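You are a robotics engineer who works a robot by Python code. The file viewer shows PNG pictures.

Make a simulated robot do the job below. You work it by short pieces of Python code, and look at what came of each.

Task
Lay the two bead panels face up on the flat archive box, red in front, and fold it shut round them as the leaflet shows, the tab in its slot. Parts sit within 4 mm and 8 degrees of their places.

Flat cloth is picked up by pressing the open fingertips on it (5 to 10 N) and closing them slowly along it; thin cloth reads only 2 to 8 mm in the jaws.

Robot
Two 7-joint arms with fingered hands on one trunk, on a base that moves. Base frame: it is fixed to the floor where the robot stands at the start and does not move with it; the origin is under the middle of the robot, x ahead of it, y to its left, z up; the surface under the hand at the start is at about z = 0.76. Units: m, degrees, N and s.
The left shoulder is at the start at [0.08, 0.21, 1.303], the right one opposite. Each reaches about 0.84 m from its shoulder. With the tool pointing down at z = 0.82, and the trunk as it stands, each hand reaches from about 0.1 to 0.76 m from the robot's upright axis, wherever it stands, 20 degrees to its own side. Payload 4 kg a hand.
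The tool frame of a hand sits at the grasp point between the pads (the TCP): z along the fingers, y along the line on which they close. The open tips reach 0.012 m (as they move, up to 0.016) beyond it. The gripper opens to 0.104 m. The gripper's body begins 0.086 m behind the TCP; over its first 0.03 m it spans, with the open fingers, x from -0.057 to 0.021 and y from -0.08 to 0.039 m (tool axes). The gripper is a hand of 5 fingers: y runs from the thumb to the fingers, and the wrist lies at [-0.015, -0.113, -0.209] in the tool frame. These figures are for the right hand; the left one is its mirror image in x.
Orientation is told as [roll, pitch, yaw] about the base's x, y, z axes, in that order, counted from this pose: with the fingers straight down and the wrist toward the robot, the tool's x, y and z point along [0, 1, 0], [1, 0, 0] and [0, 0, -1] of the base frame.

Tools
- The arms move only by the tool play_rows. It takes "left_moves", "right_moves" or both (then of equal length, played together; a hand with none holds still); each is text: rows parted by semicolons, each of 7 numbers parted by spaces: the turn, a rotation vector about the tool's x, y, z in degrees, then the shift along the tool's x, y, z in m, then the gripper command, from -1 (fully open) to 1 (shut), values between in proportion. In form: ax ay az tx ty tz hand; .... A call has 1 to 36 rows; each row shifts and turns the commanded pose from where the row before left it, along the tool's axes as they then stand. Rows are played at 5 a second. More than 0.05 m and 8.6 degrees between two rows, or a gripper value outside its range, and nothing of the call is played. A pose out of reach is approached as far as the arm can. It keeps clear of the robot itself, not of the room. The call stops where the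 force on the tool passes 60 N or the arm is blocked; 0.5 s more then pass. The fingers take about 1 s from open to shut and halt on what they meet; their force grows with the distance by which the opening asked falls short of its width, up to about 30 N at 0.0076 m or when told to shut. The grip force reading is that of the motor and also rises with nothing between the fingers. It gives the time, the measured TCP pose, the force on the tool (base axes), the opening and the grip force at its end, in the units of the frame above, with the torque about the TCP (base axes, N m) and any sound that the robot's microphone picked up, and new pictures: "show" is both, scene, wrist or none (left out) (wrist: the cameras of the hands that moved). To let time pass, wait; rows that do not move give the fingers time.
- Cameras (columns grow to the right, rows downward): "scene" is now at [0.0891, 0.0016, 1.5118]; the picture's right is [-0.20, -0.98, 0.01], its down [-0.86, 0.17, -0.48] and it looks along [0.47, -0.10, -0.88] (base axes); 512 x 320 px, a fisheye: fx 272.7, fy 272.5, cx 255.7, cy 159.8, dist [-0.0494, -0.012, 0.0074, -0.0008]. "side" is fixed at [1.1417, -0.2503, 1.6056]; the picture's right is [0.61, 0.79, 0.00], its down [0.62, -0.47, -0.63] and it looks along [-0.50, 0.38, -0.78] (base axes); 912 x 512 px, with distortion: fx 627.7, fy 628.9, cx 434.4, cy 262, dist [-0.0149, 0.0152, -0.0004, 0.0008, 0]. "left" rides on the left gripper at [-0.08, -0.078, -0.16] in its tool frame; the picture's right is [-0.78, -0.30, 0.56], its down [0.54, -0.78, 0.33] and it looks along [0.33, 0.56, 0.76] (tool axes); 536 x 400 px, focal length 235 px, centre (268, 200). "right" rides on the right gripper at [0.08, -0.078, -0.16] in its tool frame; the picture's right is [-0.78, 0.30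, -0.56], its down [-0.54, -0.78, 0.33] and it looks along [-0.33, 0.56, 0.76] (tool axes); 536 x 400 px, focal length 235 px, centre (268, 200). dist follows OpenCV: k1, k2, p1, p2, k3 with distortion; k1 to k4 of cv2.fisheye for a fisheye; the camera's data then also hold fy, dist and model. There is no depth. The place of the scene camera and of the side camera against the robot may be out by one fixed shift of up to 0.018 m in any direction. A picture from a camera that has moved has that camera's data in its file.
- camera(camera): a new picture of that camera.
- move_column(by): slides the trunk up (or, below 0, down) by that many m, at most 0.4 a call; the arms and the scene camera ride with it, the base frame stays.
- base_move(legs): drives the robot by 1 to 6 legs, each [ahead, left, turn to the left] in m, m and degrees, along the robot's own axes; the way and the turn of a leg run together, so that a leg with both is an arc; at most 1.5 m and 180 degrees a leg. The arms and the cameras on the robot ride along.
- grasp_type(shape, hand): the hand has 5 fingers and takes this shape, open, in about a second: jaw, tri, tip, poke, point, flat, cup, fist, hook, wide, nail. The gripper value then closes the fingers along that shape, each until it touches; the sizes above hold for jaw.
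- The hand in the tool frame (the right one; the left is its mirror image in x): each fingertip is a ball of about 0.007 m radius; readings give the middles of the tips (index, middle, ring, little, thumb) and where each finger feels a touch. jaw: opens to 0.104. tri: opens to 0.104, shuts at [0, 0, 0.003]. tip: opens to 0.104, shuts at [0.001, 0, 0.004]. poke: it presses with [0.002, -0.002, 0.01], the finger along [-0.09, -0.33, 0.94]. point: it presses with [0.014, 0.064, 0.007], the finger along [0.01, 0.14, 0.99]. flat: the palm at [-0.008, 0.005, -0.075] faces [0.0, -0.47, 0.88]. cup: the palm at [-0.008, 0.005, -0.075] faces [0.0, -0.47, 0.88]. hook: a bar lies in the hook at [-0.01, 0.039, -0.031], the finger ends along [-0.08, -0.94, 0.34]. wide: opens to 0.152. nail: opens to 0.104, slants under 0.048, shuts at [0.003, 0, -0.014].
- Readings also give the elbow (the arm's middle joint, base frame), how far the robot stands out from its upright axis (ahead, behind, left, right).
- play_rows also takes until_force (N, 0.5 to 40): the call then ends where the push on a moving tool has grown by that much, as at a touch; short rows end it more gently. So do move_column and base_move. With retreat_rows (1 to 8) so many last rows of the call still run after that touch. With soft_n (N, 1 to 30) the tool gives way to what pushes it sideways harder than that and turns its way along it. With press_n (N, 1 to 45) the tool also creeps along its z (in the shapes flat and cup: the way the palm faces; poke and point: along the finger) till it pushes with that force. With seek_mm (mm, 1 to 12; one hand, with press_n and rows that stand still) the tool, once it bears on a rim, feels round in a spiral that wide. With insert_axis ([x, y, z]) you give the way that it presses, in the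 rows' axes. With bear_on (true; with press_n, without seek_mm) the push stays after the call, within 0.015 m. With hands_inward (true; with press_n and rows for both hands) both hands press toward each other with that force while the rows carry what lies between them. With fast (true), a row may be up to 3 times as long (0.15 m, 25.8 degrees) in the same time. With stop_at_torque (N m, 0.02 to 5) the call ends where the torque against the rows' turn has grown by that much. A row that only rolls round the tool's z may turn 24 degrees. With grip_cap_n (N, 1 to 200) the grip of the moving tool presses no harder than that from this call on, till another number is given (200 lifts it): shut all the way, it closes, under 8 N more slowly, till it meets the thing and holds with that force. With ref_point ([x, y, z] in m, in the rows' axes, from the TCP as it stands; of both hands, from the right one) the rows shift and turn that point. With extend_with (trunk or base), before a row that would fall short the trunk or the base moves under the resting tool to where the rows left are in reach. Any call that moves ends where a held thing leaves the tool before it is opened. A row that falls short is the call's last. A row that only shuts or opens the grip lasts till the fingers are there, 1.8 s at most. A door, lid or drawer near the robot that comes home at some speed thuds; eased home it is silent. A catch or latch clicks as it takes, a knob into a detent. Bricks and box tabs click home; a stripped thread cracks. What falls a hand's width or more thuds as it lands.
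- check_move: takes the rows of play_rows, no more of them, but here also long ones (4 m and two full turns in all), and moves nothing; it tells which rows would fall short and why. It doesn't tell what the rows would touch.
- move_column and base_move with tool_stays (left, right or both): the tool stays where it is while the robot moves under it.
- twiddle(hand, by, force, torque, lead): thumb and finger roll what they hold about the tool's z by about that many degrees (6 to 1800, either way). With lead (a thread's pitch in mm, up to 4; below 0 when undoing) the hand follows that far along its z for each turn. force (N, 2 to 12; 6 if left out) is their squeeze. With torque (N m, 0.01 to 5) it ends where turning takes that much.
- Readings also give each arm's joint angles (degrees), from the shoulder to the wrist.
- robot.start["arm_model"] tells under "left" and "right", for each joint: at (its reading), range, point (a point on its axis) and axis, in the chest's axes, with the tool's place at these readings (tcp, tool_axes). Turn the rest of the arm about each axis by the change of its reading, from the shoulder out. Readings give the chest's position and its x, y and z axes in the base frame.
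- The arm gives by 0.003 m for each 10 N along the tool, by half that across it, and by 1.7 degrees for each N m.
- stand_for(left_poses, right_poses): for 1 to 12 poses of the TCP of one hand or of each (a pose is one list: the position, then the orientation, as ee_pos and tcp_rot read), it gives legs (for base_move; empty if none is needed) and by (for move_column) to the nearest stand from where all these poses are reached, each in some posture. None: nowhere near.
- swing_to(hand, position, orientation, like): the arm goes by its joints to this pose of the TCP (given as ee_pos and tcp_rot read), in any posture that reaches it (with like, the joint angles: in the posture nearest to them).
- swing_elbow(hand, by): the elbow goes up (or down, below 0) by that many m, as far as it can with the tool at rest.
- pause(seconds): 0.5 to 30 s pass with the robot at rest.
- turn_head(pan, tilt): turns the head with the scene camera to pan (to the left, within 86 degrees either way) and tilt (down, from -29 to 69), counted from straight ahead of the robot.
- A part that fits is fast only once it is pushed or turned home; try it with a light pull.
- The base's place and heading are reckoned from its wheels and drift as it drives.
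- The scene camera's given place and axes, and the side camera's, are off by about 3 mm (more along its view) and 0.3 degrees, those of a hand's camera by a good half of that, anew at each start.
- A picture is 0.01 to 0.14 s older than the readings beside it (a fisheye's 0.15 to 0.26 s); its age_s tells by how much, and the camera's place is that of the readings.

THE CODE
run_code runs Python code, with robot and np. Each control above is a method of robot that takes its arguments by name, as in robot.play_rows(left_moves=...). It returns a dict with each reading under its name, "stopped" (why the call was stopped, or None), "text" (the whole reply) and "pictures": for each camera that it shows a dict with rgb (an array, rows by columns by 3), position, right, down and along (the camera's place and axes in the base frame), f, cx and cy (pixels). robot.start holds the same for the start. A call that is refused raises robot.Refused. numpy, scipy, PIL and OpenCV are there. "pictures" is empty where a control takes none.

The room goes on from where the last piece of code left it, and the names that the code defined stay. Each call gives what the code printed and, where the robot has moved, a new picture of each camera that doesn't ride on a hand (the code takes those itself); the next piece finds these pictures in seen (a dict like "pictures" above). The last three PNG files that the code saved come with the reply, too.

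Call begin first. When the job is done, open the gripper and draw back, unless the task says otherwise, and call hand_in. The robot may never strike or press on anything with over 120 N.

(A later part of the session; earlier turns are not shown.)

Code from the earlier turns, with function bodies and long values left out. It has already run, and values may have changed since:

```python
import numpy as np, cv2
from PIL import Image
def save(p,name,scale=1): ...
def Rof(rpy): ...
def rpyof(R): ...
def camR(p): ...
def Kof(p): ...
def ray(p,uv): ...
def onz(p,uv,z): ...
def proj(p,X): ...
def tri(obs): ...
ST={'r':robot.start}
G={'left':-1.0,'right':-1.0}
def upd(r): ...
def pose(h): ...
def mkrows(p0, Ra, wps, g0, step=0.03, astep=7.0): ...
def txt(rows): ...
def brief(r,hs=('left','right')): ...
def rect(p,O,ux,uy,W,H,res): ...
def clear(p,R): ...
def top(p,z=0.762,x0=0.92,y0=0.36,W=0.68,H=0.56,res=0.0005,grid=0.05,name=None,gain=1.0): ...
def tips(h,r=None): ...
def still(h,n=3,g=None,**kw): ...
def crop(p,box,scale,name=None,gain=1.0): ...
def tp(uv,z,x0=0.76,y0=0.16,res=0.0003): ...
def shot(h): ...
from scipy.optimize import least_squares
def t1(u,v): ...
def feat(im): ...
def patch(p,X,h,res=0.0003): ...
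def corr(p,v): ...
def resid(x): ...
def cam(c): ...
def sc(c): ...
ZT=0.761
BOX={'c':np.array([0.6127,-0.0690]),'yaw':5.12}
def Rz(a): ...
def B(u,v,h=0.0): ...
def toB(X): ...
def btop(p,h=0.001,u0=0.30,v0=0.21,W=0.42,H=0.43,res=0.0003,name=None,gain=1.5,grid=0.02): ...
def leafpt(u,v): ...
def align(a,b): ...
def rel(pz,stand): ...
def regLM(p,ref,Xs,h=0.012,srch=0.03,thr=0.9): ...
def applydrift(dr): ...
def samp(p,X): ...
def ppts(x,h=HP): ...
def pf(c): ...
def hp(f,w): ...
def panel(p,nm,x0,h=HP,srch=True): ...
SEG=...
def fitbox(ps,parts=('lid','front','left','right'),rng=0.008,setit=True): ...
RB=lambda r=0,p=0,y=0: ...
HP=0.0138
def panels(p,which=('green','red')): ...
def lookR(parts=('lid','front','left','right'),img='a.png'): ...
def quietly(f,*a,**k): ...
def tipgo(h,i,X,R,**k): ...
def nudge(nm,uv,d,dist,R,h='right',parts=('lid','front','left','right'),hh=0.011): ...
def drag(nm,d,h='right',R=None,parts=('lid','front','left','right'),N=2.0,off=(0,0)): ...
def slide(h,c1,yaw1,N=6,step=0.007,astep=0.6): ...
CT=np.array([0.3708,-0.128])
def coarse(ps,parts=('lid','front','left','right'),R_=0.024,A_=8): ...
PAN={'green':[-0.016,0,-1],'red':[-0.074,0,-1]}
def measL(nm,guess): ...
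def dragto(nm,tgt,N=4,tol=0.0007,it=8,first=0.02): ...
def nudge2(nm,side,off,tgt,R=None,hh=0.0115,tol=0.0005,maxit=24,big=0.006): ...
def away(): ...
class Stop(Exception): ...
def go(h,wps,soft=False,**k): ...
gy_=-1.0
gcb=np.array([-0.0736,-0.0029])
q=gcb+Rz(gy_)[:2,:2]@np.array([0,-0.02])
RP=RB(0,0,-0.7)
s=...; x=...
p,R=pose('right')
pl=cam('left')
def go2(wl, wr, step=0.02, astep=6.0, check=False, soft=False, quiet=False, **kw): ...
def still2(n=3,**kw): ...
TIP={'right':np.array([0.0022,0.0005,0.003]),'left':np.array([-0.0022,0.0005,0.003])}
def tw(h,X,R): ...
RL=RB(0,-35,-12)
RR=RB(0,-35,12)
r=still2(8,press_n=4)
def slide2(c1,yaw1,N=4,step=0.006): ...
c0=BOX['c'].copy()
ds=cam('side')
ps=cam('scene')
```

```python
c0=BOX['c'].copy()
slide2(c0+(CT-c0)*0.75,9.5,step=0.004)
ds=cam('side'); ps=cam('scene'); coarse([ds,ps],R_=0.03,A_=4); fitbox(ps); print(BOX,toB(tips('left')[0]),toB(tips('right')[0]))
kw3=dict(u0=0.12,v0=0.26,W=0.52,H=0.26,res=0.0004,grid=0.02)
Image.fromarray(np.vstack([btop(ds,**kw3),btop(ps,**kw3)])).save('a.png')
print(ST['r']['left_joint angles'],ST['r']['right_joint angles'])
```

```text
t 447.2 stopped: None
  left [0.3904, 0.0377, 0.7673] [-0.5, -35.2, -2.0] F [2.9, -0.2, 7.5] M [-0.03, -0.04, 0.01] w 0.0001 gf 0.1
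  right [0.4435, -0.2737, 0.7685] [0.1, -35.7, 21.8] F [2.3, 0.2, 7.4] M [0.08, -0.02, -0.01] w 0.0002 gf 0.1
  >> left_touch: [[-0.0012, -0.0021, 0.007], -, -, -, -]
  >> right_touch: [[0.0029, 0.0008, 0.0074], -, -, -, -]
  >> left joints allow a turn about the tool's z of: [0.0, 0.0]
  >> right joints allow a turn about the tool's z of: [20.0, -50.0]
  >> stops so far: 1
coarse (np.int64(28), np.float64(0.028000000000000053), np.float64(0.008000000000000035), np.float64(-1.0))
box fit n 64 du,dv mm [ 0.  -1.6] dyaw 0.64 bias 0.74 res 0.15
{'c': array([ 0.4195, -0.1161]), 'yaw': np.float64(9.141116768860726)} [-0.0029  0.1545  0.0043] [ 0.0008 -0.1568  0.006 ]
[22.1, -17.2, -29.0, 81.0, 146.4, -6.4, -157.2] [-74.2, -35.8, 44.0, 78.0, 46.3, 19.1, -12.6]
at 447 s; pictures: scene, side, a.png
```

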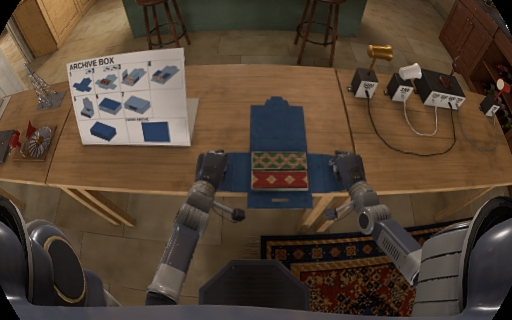

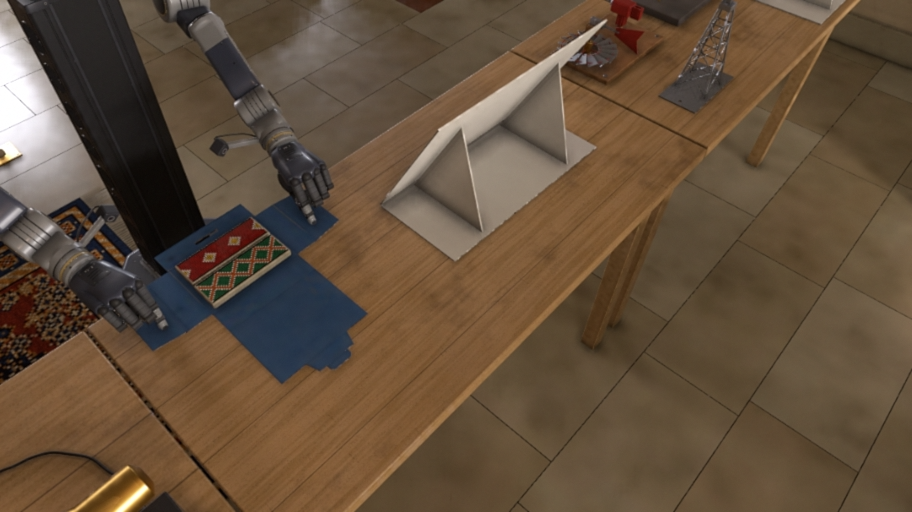

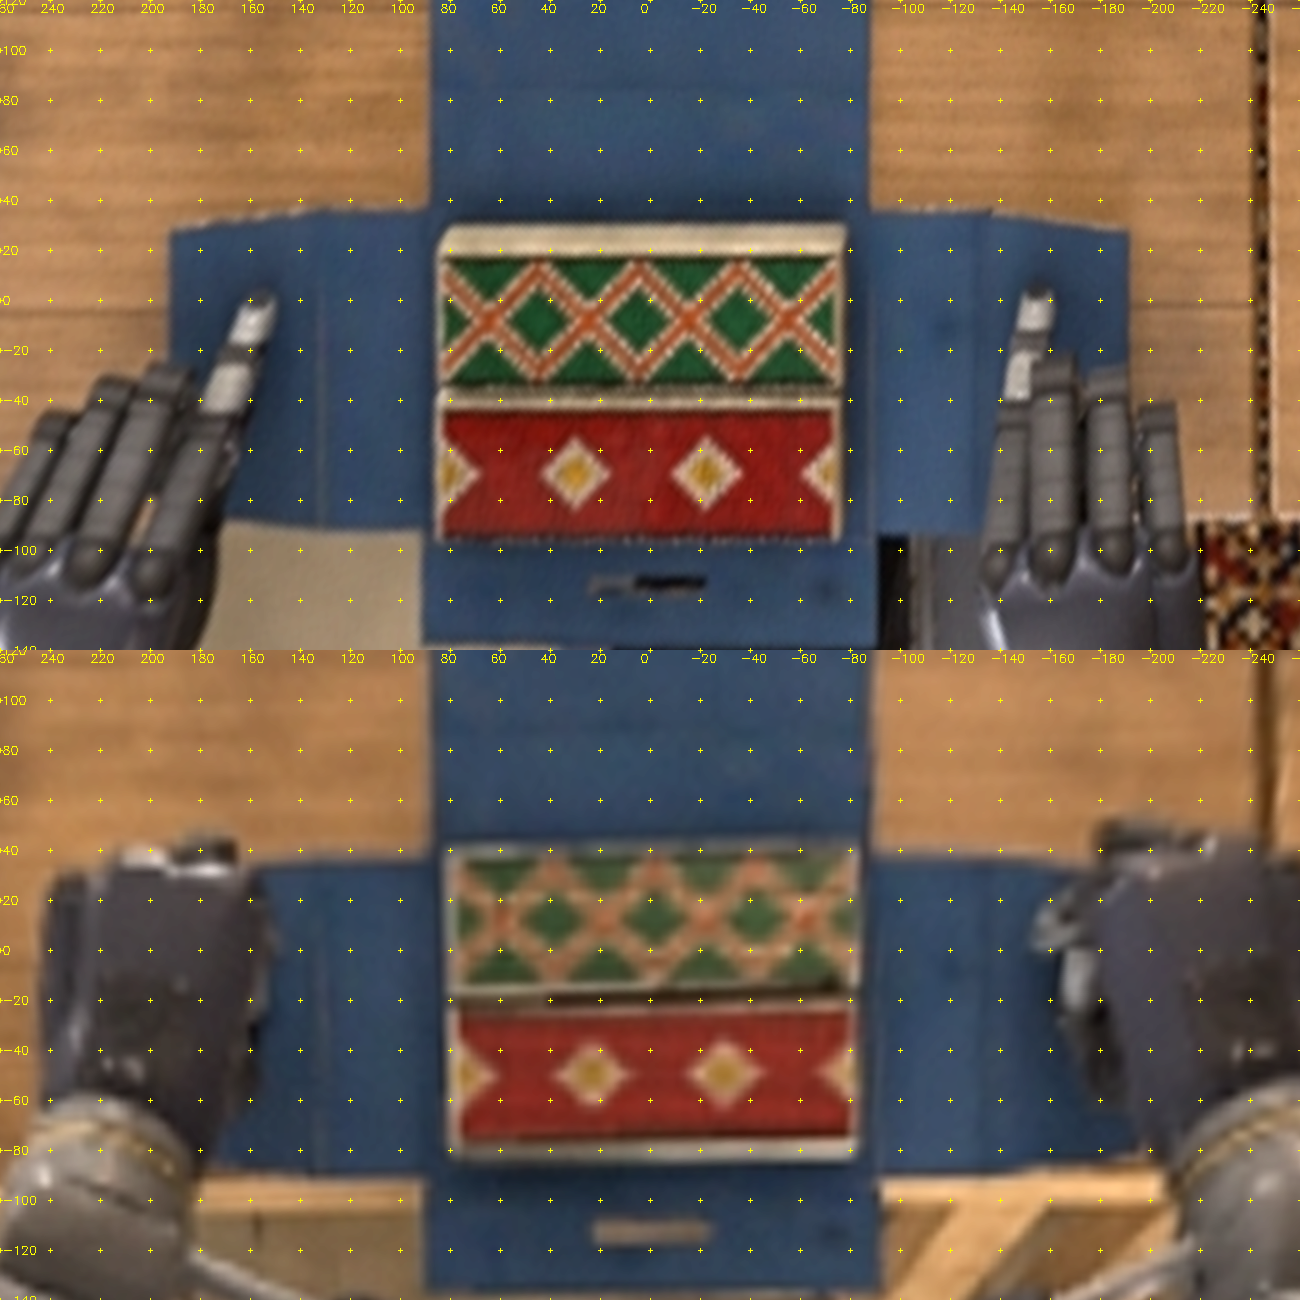

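```python
BOX['c']=B(-0.028,0)[:2]
for p_ in (ds,ps):
    c,_=samp(p_,np.array([B(0.15,0.08,0.001),B(0.15,0.095,0.001),B(0.06,0.11,0.001),B(0.07,0.11,0.001)])); print(c,(c[:,2]-c[:,0])/(c[:,2]+c[:,0]+10))
SEG['lid']+=[(0.2475,0.048,0.2475,0.083,1,0),(0.2475,-0.048,0.2475,-0.083,1,0)]
fitbox(ds,setit=False); fitbox(ps); print(BOX)
slide2(B(-0.0215,0)[:2],10.0,step=0.003)
ds=cam('side'); ps=cam('scene'); fitbox(ds,setit=False); fitbox(ps); print(BOX)
pL,RL_=pose('left');pR,RR_=pose('right')
go2([(pL+[0,0,0.02],RL_),(pL+[-0.02,0.01,0.10],RB(0,-15,-5))],[(pR+[0,0,0.02],RR_),(pR+[-0.02,0,0.10],RB(0,-15,5))],step=0.01)
ds=cam('side'); ps=cam('scene');pr=cam('right')
Image.fromarray(np.vstack([btop(ds,**kw3),btop(pr,**kw3)])).save('a.png')
```

```text
[[ 40.313   55.1762  72.3673]
 [104.5626  72.9411  43.9411]
 [ 40.8098  47.603   63.9915]
 [105.0588  75.6011  47.4577]] [ 0.2613 -0.3825  0.2019 -0.3544]
[[ 41.6477  53.3432  69.4628]
 [108.1546  77.9263  52.0151]
 [ 37.7434  44.2231  55.863 ]
 [103.5419  78.1227  57.2514]] [ 0.2297 -0.3299  0.1749 -0.271 ]
box fit n 157 du,dv mm [-0.3  0.7] dyaw -0.19 bias 0.25 res 0.14
box fit n 170 du,dv mm [ 1.1 -0.6] dyaw 0.22 bias 0.58 res 0.31
{'c': array([ 0.3931, -0.121 ]), 'yaw': np.float64(9.358045133873237)}
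t 449.3 stopped: None
  left [0.3662, 0.0337, 0.7682] [-0.4, -35.1, -1.5] F [2.7, 1.0, 5.2] M [0.0, -0.04, 0.03] w 0.0001 gf 0.1
  right [0.4247, -0.2761, 0.7694] [-0.2, -35.6, 22.8] F [2.9, -0.2, 5.4] M [0.02, -0.05, -0.01] w 0.0002 gf 0.1
  >> left_touch: [[-0.003, 0.0, 0.0081], -, -, -, -]
  >> right_touch: [[0.0029, -0.0009, 0.007], -, -, -, -]
  >> left joints allow a turn about the tool's z of: [10.0, 0.0]
  >> right joints allow a turn about the tool's z of: [30.0, -60.0]
  >> stops so far: 1
box fit n 168 du,dv mm [-0.1  1.1] dyaw -0.54 bias 0.26 res 0.12
box fit n 157 du,dv mm [ 1.8 -0.1] dyaw -0.35 bias 0.48 res 0.26
{'c': array([ 0.3737, -0.1244]), 'yaw': np.float64(9.645256009323033)}
t 452.5 stopped: None
  left [0.3455, 0.0441, 0.864] [0.2, -14.8, 5.1] F [0.3, 0.0, -1.3] M [-0.01, -0.02, 0.02] w 0.0001 gf 0.1
  right [0.4051, -0.2754, 0.8638] [-0.3, -14.1, 14.6] F [0.0, 0.3, -0.3] M [0.01, 0.03, 0.0] w 0.0002 gf 0.1
  >> left joints allow a turn about the tool's z of: [0.0, -90.0]
  >> right joints allow a turn about the tool's z of: [110.0, -90.0]
  >> stops so far: 1
at 453 s; pictures: scene, side, a.png
```

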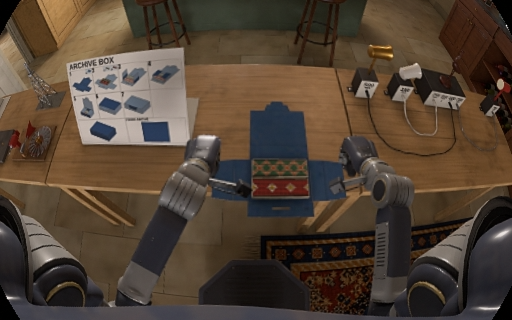

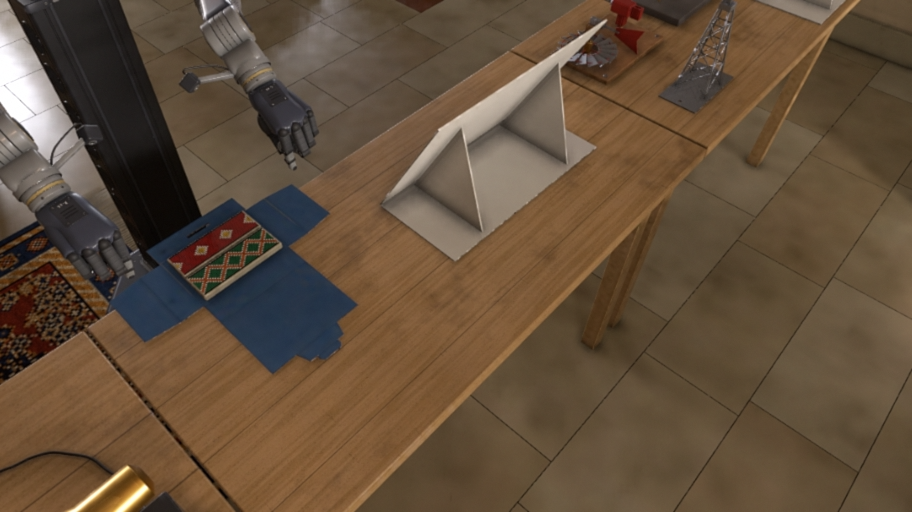

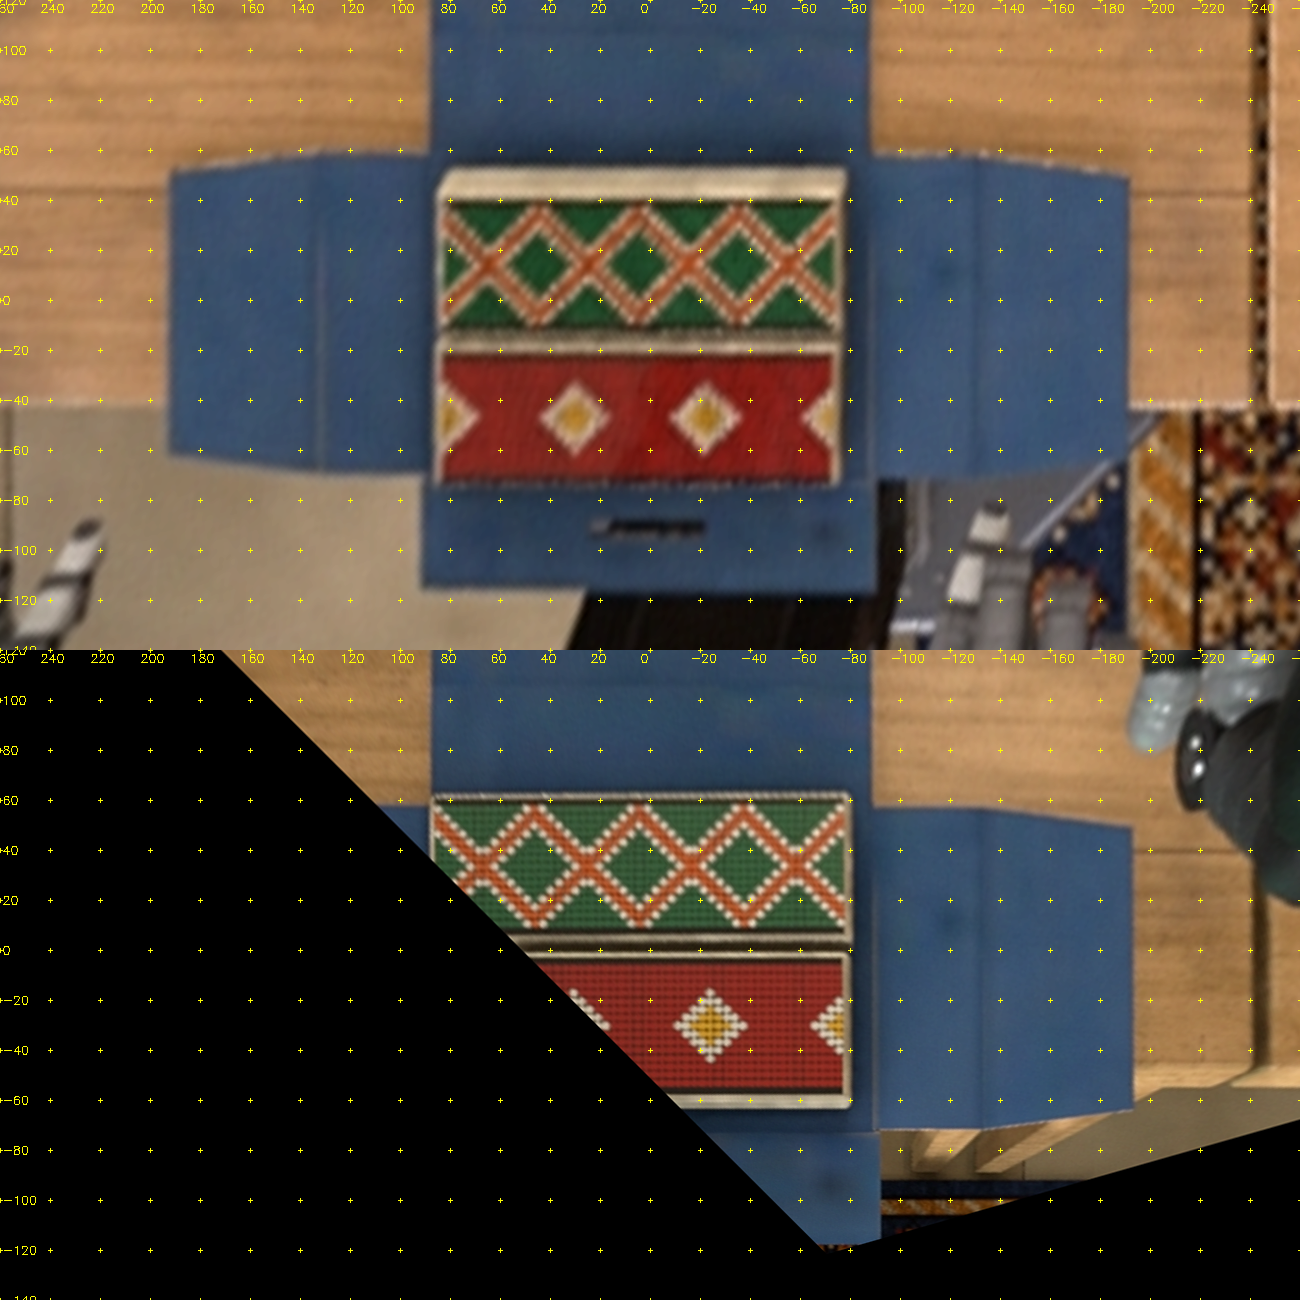

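```python
BOX['c']=B(-0.0065,0)[:2]
def fitbox(ps,parts=('lid','front','left','right'),rng=0.008,setit=True):
    if isinstance(ps,dict): ps=[ps]
    A=[];b=[];ts=np.arange(-rng,rng,0.0002)
    for p in ps:
      for k in parts:
        for u0,v0,u1,v1,nu,nv in SEG[k]:
            n=max(2,int(np.hypot(u1-u0,v1-v0)/0.004))
            for s in np.linspace(0,1,n):
                u,v=u0+(u1-u0)*s,v0+(v1-v0)*s
                X=B(u,v,0.001)+ts[:,None]*(Rz(BOX['yaw'])@np.array([nu,nv,0.])); c,ok=samp(p,X)
                if not ok.all(): continue
                f=(c[:,2]-c[:,0])/(c[:,2]+c[:,0]+10)
                if f[:5].mean()<0.13 or f[-5:].mean()>-0.12: continue
                g=c[:,0]-c[:,2]; g=(g-g[:5].mean())/(g[-5:].mean()-g[:5].mean())
                i=np.argmax(g>0.5); t=ts[i-1]+0.0002*(0.5-g[i-1])/(g[i]-g[i-1])
                A.append([nu,nv,(-v*nu+u*nv),1]);b.append(t)
    A=np.array(A);b=np.array(b)
    if len(b)<8: print('box fit failed'); return np.zeros(4)
    s=least_squares(lambda x:np.concatenate([A@x-b,x*[1e-3,1e-3,1e-4,1.0]]),np.zeros(4),loss='soft_l1',f_scale=0.0003,x_scale=[.001,.001,.01,.001])
    x=s.x; print('box fit n',len(b),'nu',int(np.abs(A[:,0]).sum()),'du,dv mm',np.round(x[:2]*1000,1),'dyaw',round(np.degrees(x[2]),2),'res',round(np.median(np.abs(s.fun))*1000,2))
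    if setit: BOX['c']=B(x[0],x[1])[:2]; BOX['yaw']+=np.degrees(x[2])
    return x
fitbox(pr); panels(pr)
print([onz(ds,uv,0)[:2] for uv in [(0,0),(10,153),(150,0),(0,250)]])
r=upd(robot.base_move(legs=[[-0.19,-0.06,0]])); brief(r); print(r['robot x, y, heading'])
r=upd(robot.move_column(by=-0.07)); brief(r); print(r['chest position'],r['left_joint angles'],r['right_joint angles'])
r=upd(robot.turn_head(pan=0,tilt=50))
```

```text
box fit n 136 nu 34 du,dv mm [-1.2 -0.9] dyaw 0.21 res 0.11
green [33.8  0.5  0. ] 0.98
red [-27.2   1.1   0.1] 0.98
[array([-2.5525, -0.1726]), array([-1.3125, -0.4402]), array([-2.0954,  0.4255]), array([-0.8177, -0.5977])]
t 454.3 stopped: None
  left [0.1695, -0.0483, 0.862] [0.1, -14.5, 5.4] F [-0.4, 0.8, -0.9] M [-0.04, 0.03, -0.01] w 0.0001 gf 0.0
  right [0.2295, -0.3658, 0.8637] [-0.3, -13.9, 14.8] F [-0.4, 0.1, -0.5] M [-0.02, -0.01, 0.01] w 0.0002 gf 0.0
  >> stops so far: 1
[-0.2263, -0.225, 10.4]
t 455.7 stopped: None
  left [0.168, -0.0475, 0.7945] [0.1, -14.9, 5.3] F [0.3, 0.0, -0.9] M [0.01, -0.04, 0.05] w 0.0001 gf 0.2
  right [0.2282, -0.3683, 0.7957] [-0.2, -14.1, 14.7] F [0.2, 0.0, 0.7] M [0.02, 0.02, 0.03] w 0.0002 gf 0.2
  >> stops so far: 1
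[-0.2291, -0.2031, 1.1909] [-23.2, -14.1, -4.1, 112.9, 155.7, 51.7, -151.8] [-19.0, -19.3, 27.1, 113.6, 20.7, -46.0, -14.1]
at 457 s; pictures: scene, side
```

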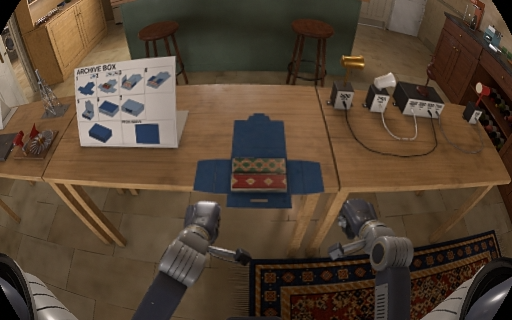

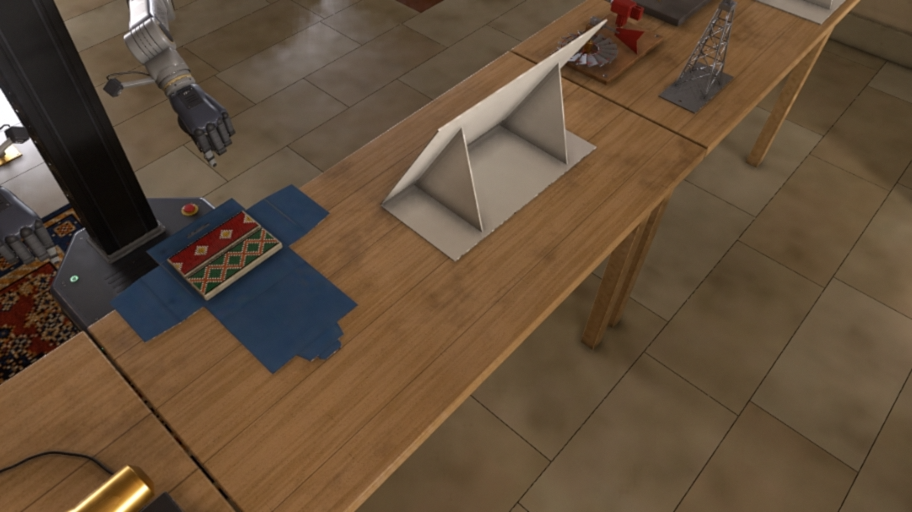

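```python
go('left',[([0.14,0.03,0.96],Rof([0,-15,10]))],soft=True)
r=upd(robot.swing_to(hand='left',position=[0.16,0.05,0.98],orientation=[0,-15,10],like=[0,10,0,115,0,-70,0])); brief(r,('left',)); print(r['left_joint angles'])
go('right',[([0.25,-0.33,0.90],Rof([0,0,10]))],quiet=True)
go('right',[(B(0.03,-0.115,0.13),RB(10,0,5))],soft=True); still('right',2)
p1=cam('right'); coarse(p1,R_=0.012,A_=2); fitbox(p1,('lid','left','right')); panels(p1); print(BOX)
btop(p1,h=HP,name='a.png',u0=0.13,v0=0.2,W=0.4,H=0.26,res=0.0003,grid=0.01)
```

```text
t 458.2 stopped: None
  left [0.1582, -0.0237, 0.8488] [0.6, -15.5, 7.3] F [0.3, -0.1, 0.6] M [-0.01, 0.02, 0.01] w 0.0001 gf 0.1
  >> left hand out of reach, approached as far as the arm can: row 3 (row 3: joint 5 at its end (1 is at the shoulder); short by 0.019 m and 1.0 degrees)
  >> left joints allow a turn about the tool's z of: [0.0, -320.0]
  >> stops so far: 1
!! ['left hand out of reach, approached as far as the arm can: row 3 (row 3: joint 5 at its end (1 is at the shoulder); short by 0.019 m and 1.0 degrees)']
t 462.5 stopped: None
  left [0.1591, 0.0495, 0.9794] [-0.3, -15.1, 10.0] F [0.2, 0.3, 0.2] M [-0.01, 0.01, -0.01] w 0.0001 gf 0.0
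  >> stops so far: 1
[19.9, 12.2, -25.0, 136.2, -0.9, -95.3, 6.0]
t 465.8 stopped: None
  right [0.4145, -0.2341, 0.8893] [9.9, 0.1, 15.2] F [-0.5, 1.1, 0.6] M [-0.01, -0.04, 0.0] w 0.0002 gf 0.1
  >> right joints allow a turn about the tool's z of: [110.0, -90.0]
  >> stops so far: 1
coarse (np.int64(71), np.float64(-0.004), np.float64(-0.002), np.float64(0.0))
box fit n 127 nu 37 du,dv mm [2. 0.] dyaw 0.06 res 0.18
green [33.2  0.3  0.2] 0.98
red [-27.8   1.2   0.2] 0.98
{'c': array([ 0.3642, -0.1282]), 'yaw': np.float64(9.91492576052124)}
at 467 s; pictures: scene, side, a.png
```

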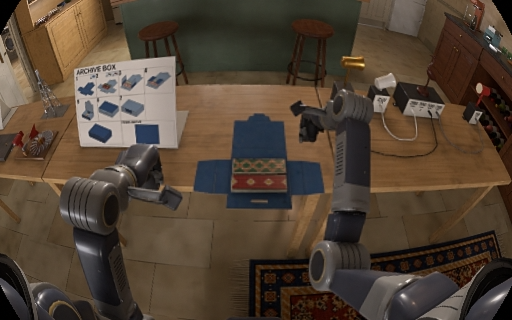

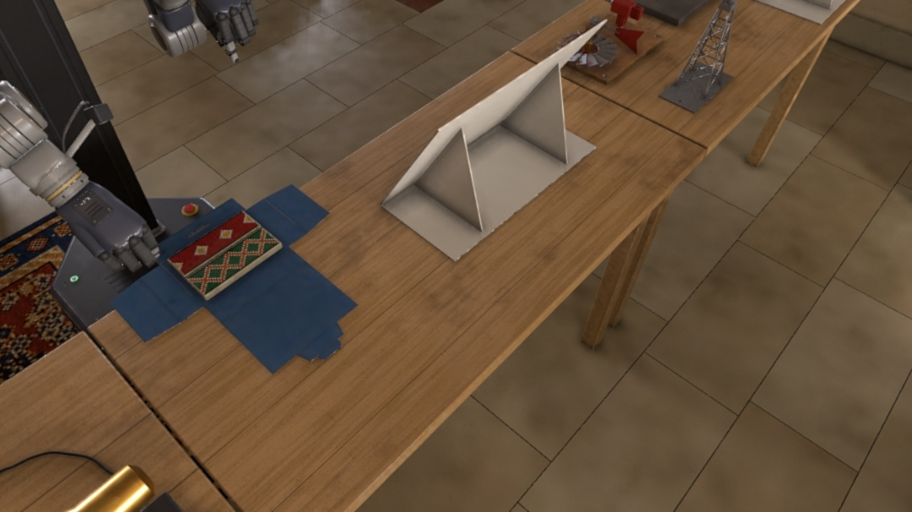

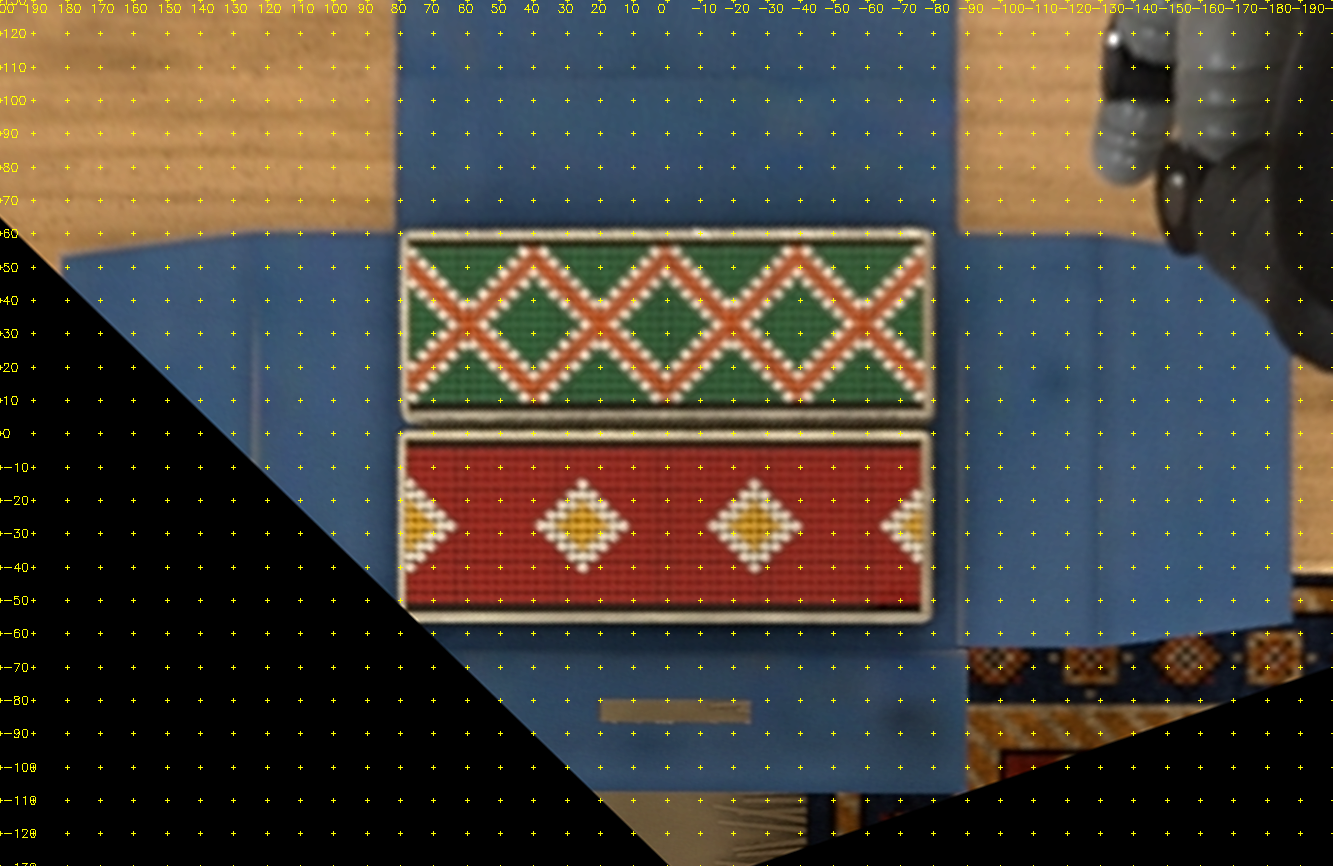

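```python
RL0=RB(-10,-5,-5)
go('left',[(B(-0.03,0.19,0.18),RL0)],quiet=True)
RNa=RB(0,14,0)
def measL(nm,guess,parts=('lid','left','right')):
    p=cam('left'); quietly(fitbox,p,parts); x,s=panel(p,nm,guess,h=HP); 
    if s>0.5: PAN[nm]=[x[0]/1000,x[1]/1000,x[2]]
    return x,s
keep=dict(BOX); print(measL('red',PAN['red']),measL('green',PAN['green']),BOX); BOX.update(keep)
go('right',[tw('right',B(0.004,0.0,0.06),RNa),tw('right',B(0.004,0.0,0.027),RNa)],step=0.012)
r=still('right',6,press_n=2); print(toB(tips('right')[0]),r['right_wrist_force'])
x0,s=measL('red',PAN['red']); print(x0,s)
for i in range(12):
    t=RNa.T@Rz(BOX['yaw'])@np.array([-0.0004,0,0])
    r=upd(robot.play_rows(right_moves=txt([[0,0,0,*t,-1]]*2),press_n=2))
    x,s=measL('red',PAN['red']); print(x,s,np.round(toB(tips('right')[0])*1000,1),r['right_wrist_force'])
    if x[0]-x0[0]<-2.2 or s<0.5: break
p,R=pose('right'); go('right',[(p+[0.002,0,0.012],R),(p+[0.002,0,0.04],R)],step=0.004,quiet=True)
def lookR(parts=('lid','left','right'),img=None):
    go('right',[(B(0.03,-0.115,0.13),RB(10,0,5))],quiet=True); still('right',2)
    p=cam('right'); fitbox(p,parts); panels(p)
    if img: btop(p,h=HP,name=img,u0=0.13,v0=0.2,W=0.4,H=0.26,res=0.0003,grid=0.01)
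    return p
p1=lookR()
```

```text
(array([-28.4,   0.3,   0.4]), np.float64(0.94)) (array([32.6, -0.4,  0.5]), np.float64(0.93)) {'c': array([ 0.365 , -0.1278]), 'yaw': np.float64(9.785143670467484)}
t 471.9 stopped: None
  right [0.3702, -0.1306, 0.7912] [-0.1, 13.8, 9.7] F [-0.7, 0.4, 1.3] M [-0.02, 0.02, 0.02] w 0.0002 gf 0.0
  >> right joints allow a turn about the tool's z of: [50.0, -70.0]
  >> stops so far: 1
[0.0027 0.     0.0221] [0.5, 0.7, 0.1]
[-28.4   0.3   0.3] 0.87
[-28.4   0.3   0.4] 0.84 [-0.3 -1.2 22. ] [-0.7, -0.6, 1.8]
[-28.5   0.2   0.3] 0.84 [-0.9 -1.7 21.7] [-0.3, 0.9, 2.3]
[-28.5   0.2   0.3] 0.84 [-1.4 -1.8 22. ] [1.2, 0.9, 4.0]
[-28.5   0.2   0.3] 0.83 [-1.5 -0.7 23.6] [-0.1, -0.3, 3.5]
[-28.6   0.1   0.3] 0.84 [-0.2 -1.5 22.5] [0.6, 0.9, 3.1]
[-28.5   0.2   0.4] 0.82 [-2.2 -1.7 22.3] [-0.2, -0.1, 1.5]
[-28.5   0.2   0.4] 0.81 [-7.7  1.6 22.2] [0.5, -0.6, 1.4]
[-28.6   0.1   0.3] 0.81 [-7.8 -1.4 23.4] [1.1, -0.4, 1.5]
[-28.6   0.3   0.4] 0.81 [-7.2 -3.  24. ] [0.5, -0.5, 3.0]
[-28.4   0.1   0.4] 0.8 [-10.8  -0.4  22.2] [0.1, -0.5, 1.4]
[-28.9   0.2   0.4] 0.8 [-12.3  -0.4  23.1] [-0.2, -0.4, 2.2]
[-28.7   0.3   0.4] 0.8 [-12.   -1.1  21.7] [-0.1, -1.3, 5.2]
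box fit n 128 nu 39 du,dv mm [-0.   1.2] dyaw 0.02 res 0.13
green [33.   0.   0.2] 0.97
red [-28.2   0.8   0.3] 0.99
at 489 s; pictures: scene, side
```

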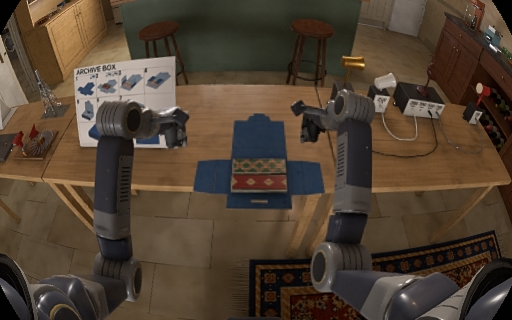

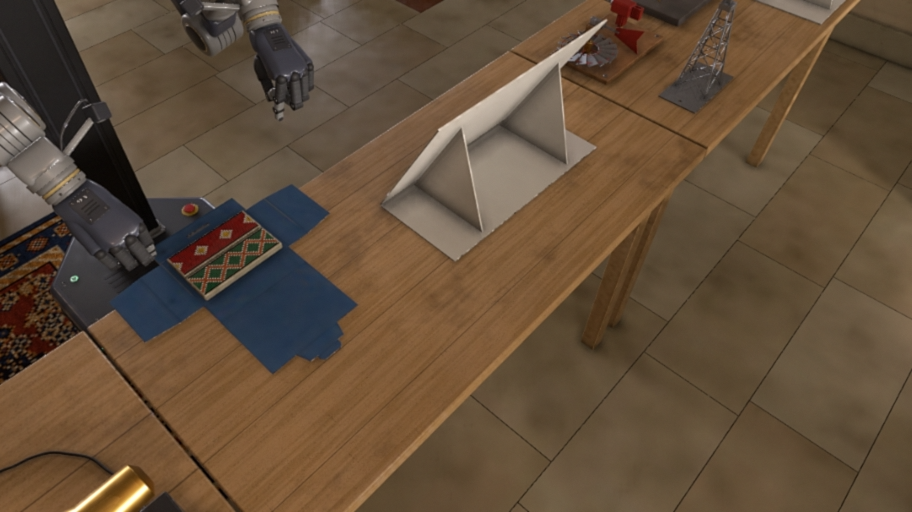

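```python
go('left',[(B(0.0,0.17,0.07),RB(-20,-5,10))],quiet=True)
RNa=RB(0,14,25)
go('right',[tw('right',B(0.011,0.0,0.06),RNa),tw('right',B(0.011,0.0,0.026),RNa)],step=0.012)
r=still('right',8,press_n=3); print(toB(tips('right')[0]),r['right_wrist_force'])
x0,s=measL('red',PAN['red']); print(x0,s)
ims=[]
for i in range(14):
    t=RNa.T@Rz(BOX['yaw'])@np.array([-0.0005,0,0])
    r=upd(robot.play_rows(right_moves=txt([[0,0,0,*t,-1]]*2),press_n=3))
    x,s=measL('red',PAN['red']); tp_=tips('right')[0]; print(x,s,np.round(toB(tp_)*1000,1),r['right_wrist_force'])
    if i%2==0:
        pl=cam('left'); c=proj(pl,B(0.003,0,0.018))[0].astype(int); ims.append(crop(pl,(c[0]-35,c[1]-35,c[0]+35,c[1]+35),5,gain=1.5))
    if x[0]-x0[0]<-2.0 or s<0.4 or toB(tp_)[0]<-0.006: break
while len(ims)%4: ims.append(ims[0]*0)
Image.fromarray(np.vstack([np.hstack(ims[i:i+4]) for i in range(0,len(ims),4)])).save('a.png')
p,R=pose('right'); go('right',[(p+[0.002,0,0.012],R),(p+[0.002,0,0.04],R)],step=0.004,quiet=True)
print(measL('red',PAN['red']),measL('green',PAN['green']))
```

```text
t 493.9 stopped: None
  right [0.3791, -0.1266, 0.7892] [0.1, 13.8, 34.9] F [0.6, 0.3, -0.2] M [-0.02, 0.0, -0.01] w 0.0002 gf 0.2
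  >> right joints allow a turn about the tool's z of: [70.0, -40.0]
  >> stops so far: 1
[ 0.0093 -0.0034  0.0217] [0.7, 0.7, 2.5]
[-28.5   0.    0.3] 0.95
[-28.5   0.    0.3] 0.95 [ 7.1 -1.2 22.9] [0.8, -0.6, 3.2]
[-28.5  -0.    0.3] 0.95 [ 6.3 -5.1 21.2] [0.7, -0.1, 4.8]
[-28.5   0.    0.3] 0.95 [ 8.8 -3.6 22.7] [-0.6, -0.9, 4.1]
[-28.5   0.    0.3] 0.95 [ 8.6 -3.6 22.4] [1.4, -1.3, 3.5]
[-28.5  -0.    0.3] 0.95 [ 6.2 -3.6 21.5] [0.9, 0.1, 2.1]
[-28.5   0.    0.3] 0.95 [ 5.8 -3.3 21.4] [0.7, -0.6, 1.9]
[-28.5   0.    0.3] 0.95 [ 6.3 -2.2 21.5] [1.3, 0.4, 3.6]
[-28.5   0.1   0.3] 0.95 [ 3.6 -1.9 22.5] [1.0, -0.2, 3.0]
[-28.5   0.    0.2] 0.93 [ 2.4 -1.9 20.7] [0.7, 0.4, 0.9]
[-29.6   0.1   0.3] 0.93 [ 0.4 -2.7 20.8] [1.2, 0.1, 2.3]
[-29.6   0.1   0.3] 0.92 [-0.  -1.3 21.2] [2.0, -0.6, 2.5]
[-29.9   0.1   0.3] 0.92 [-0.8 -1.3 21. ] [0.5, 0.8, 2.1]
[-29.9   0.2   0.3] 0.92 [-0.7 -1.3 20.4] [2.2, -0.1, 2.4]
[-32.8  -0.3   0.5] 0.92 [-4.7 -2.3 22.1] [1.1, 0.4, 1.7]
(array([-32.6,  -0.5,   0.5]), np.float64(0.96)) (array([31.8, -0.6,  0.3]), np.float64(0.83))
at 510 s; pictures: scene, side, a.png
```

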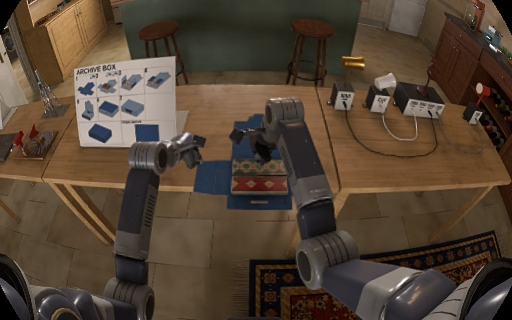

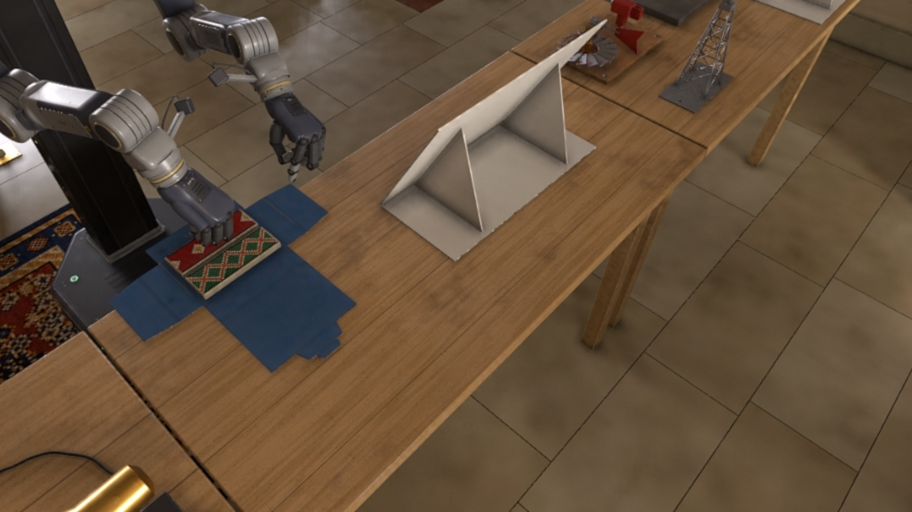

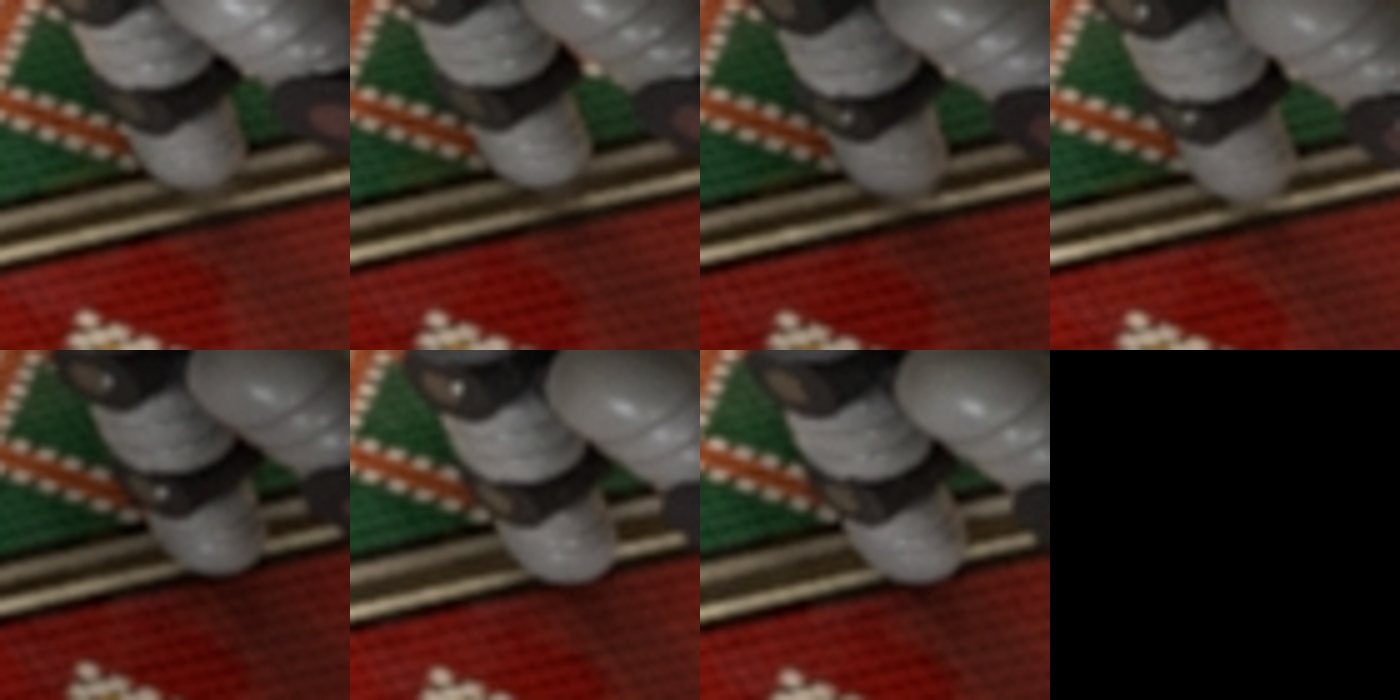

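```python
go('left',[(B(0.0,0.19,0.10),RB(-15,-5,5))],quiet=True)
nudge2('red','+u',0.0,-0.0308,R=RB(0,-15,25),tol=0.0006)
nudge2('green','-u',0.0,0.0306,R=RB(0,0,25),tol=0.0006)
p1=lookR()
```

```text
[(3.0, -32.7, -0.6, 0.7), (1.0, -32.6, -0.6, 0.7), (1.0, -32.6, -0.6, 0.7), (1.0, -32.7, -0.6, 0.7), (1.0, -28.8, -0.5, 0.8)]
red (array([-28.7,  -0.5,   0.7]), np.float64(0.97))
[(3.0, 31.9, -1.0, 0.4), (1.0, 31.8, -1.0, 0.3), (1.0, 31.9, -1.0, 0.4), (1.0, 31.8, -1.0, 0.3), (1.0, 31.3, -1.0, 0.2), (0.5, 28.8, -1.0, 0.4)]
green (array([29.1, -0.9,  0.4]), np.float64(0.95))
box fit n 126 nu 37 du,dv mm [ 0.1 -0.1] dyaw 0.12 res 0.14
green [29.6  0.3  0.3] 0.98
red [-28.3   0.6   0.6] 0.99
at 532 s; pictures: scene, side
```

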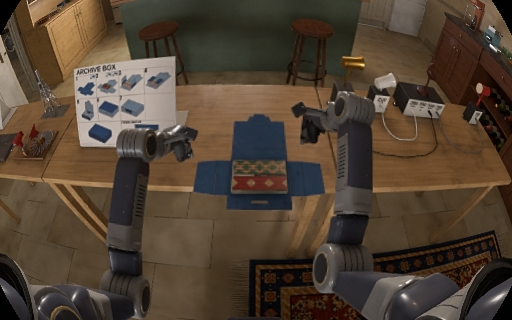

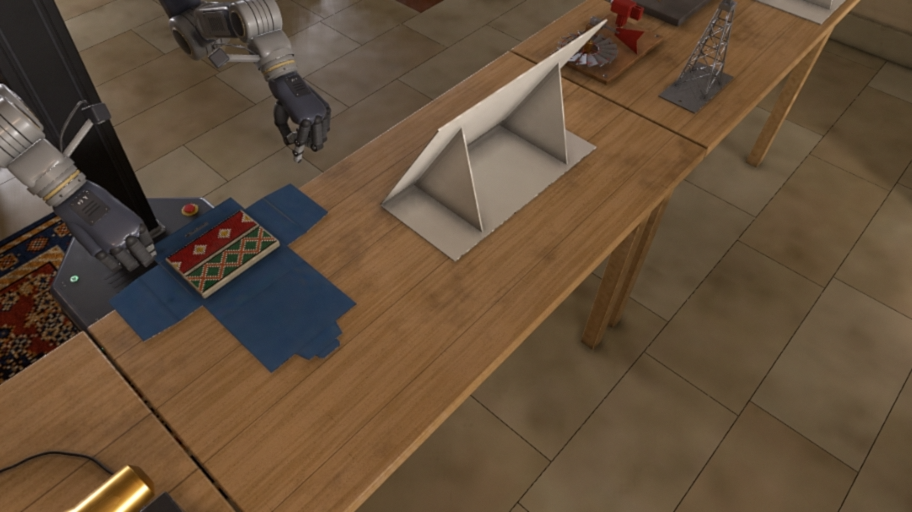

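```python
go('right',[(B(-0.12,-0.18,0.12),RB(0,-20,8))],quiet=True)
r=upd(robot.grasp_type(shape='point',hand='right')); r=still('right',3,-1); print(r['right_fingertips'])
TIP['right']=np.array(r['right_fingertips'][0])
RW=RB(0,-55,8)
r=go('right',[tw('right',B(-0.10,-0.16,0.06),RW),tw('right',B(-0.10,-0.16,-0.015),RW)],step=0.02,astep=4); print(r['right_joint angles'],r['right_elbow'],toB(tips('right')))
r=go('left',[(B(-0.08,0.17,0.12),RB(-10,-20,0)),(B(-0.10,0.10,0.06),RB(0,-35,-12))],step=0.02,astep=4); print(r['left_joint angles'])
save(cam('left'),'a.png',2); save(cam('right'),'b.png',2)
```

```text
[[0.0119, 0.0594, 0.0032], [-0.009, -0.0066, -0.0572], [-0.0233, -0.0102, -0.0628], [-0.0371, -0.0104, -0.068], [0.0178, 0.031, -0.0273]]
t 539.9 stopped: None
  right [0.2582, -0.3256, 0.6974] [0.7, -54.9, 17.6] F [-0.5, 0.0, 0.2] M [0.01, -0.01, 0.02] w 0.0002 gf 0.0
  >> right joints allow a turn about the tool's z of: [150.0, -100.0]
  >> stops so far: 1
[-57.5, -20.6, 34.2, 62.1, 23.9, 46.5, -4.1] [-0.1691, -0.5267, 0.9114] [[-0.1013 -0.1597 -0.0168]
 [-0.1848 -0.1928 -0.0362]
 [-0.1894 -0.2079 -0.036 ]
 [-0.1917 -0.2222 -0.0333]
 [-0.143  -0.1597 -0.0224]]
t 542.6 stopped: None
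  left [0.246, -0.0474, 0.8226] [-0.3, -34.8, -2.5] F [0.3, -0.1, -0.6] M [0.0, 0.01, 0.02] w 0.0001 gf 0.1
  >> left joints allow a turn about the tool's z of: [0.0, 0.0]
  >> stops so far: 1
[14.1, -12.1, -27.3, 103.0, -5.2, -20.6, -1.3]
at 543 s; pictures: scene, side, a.png, b.png
```

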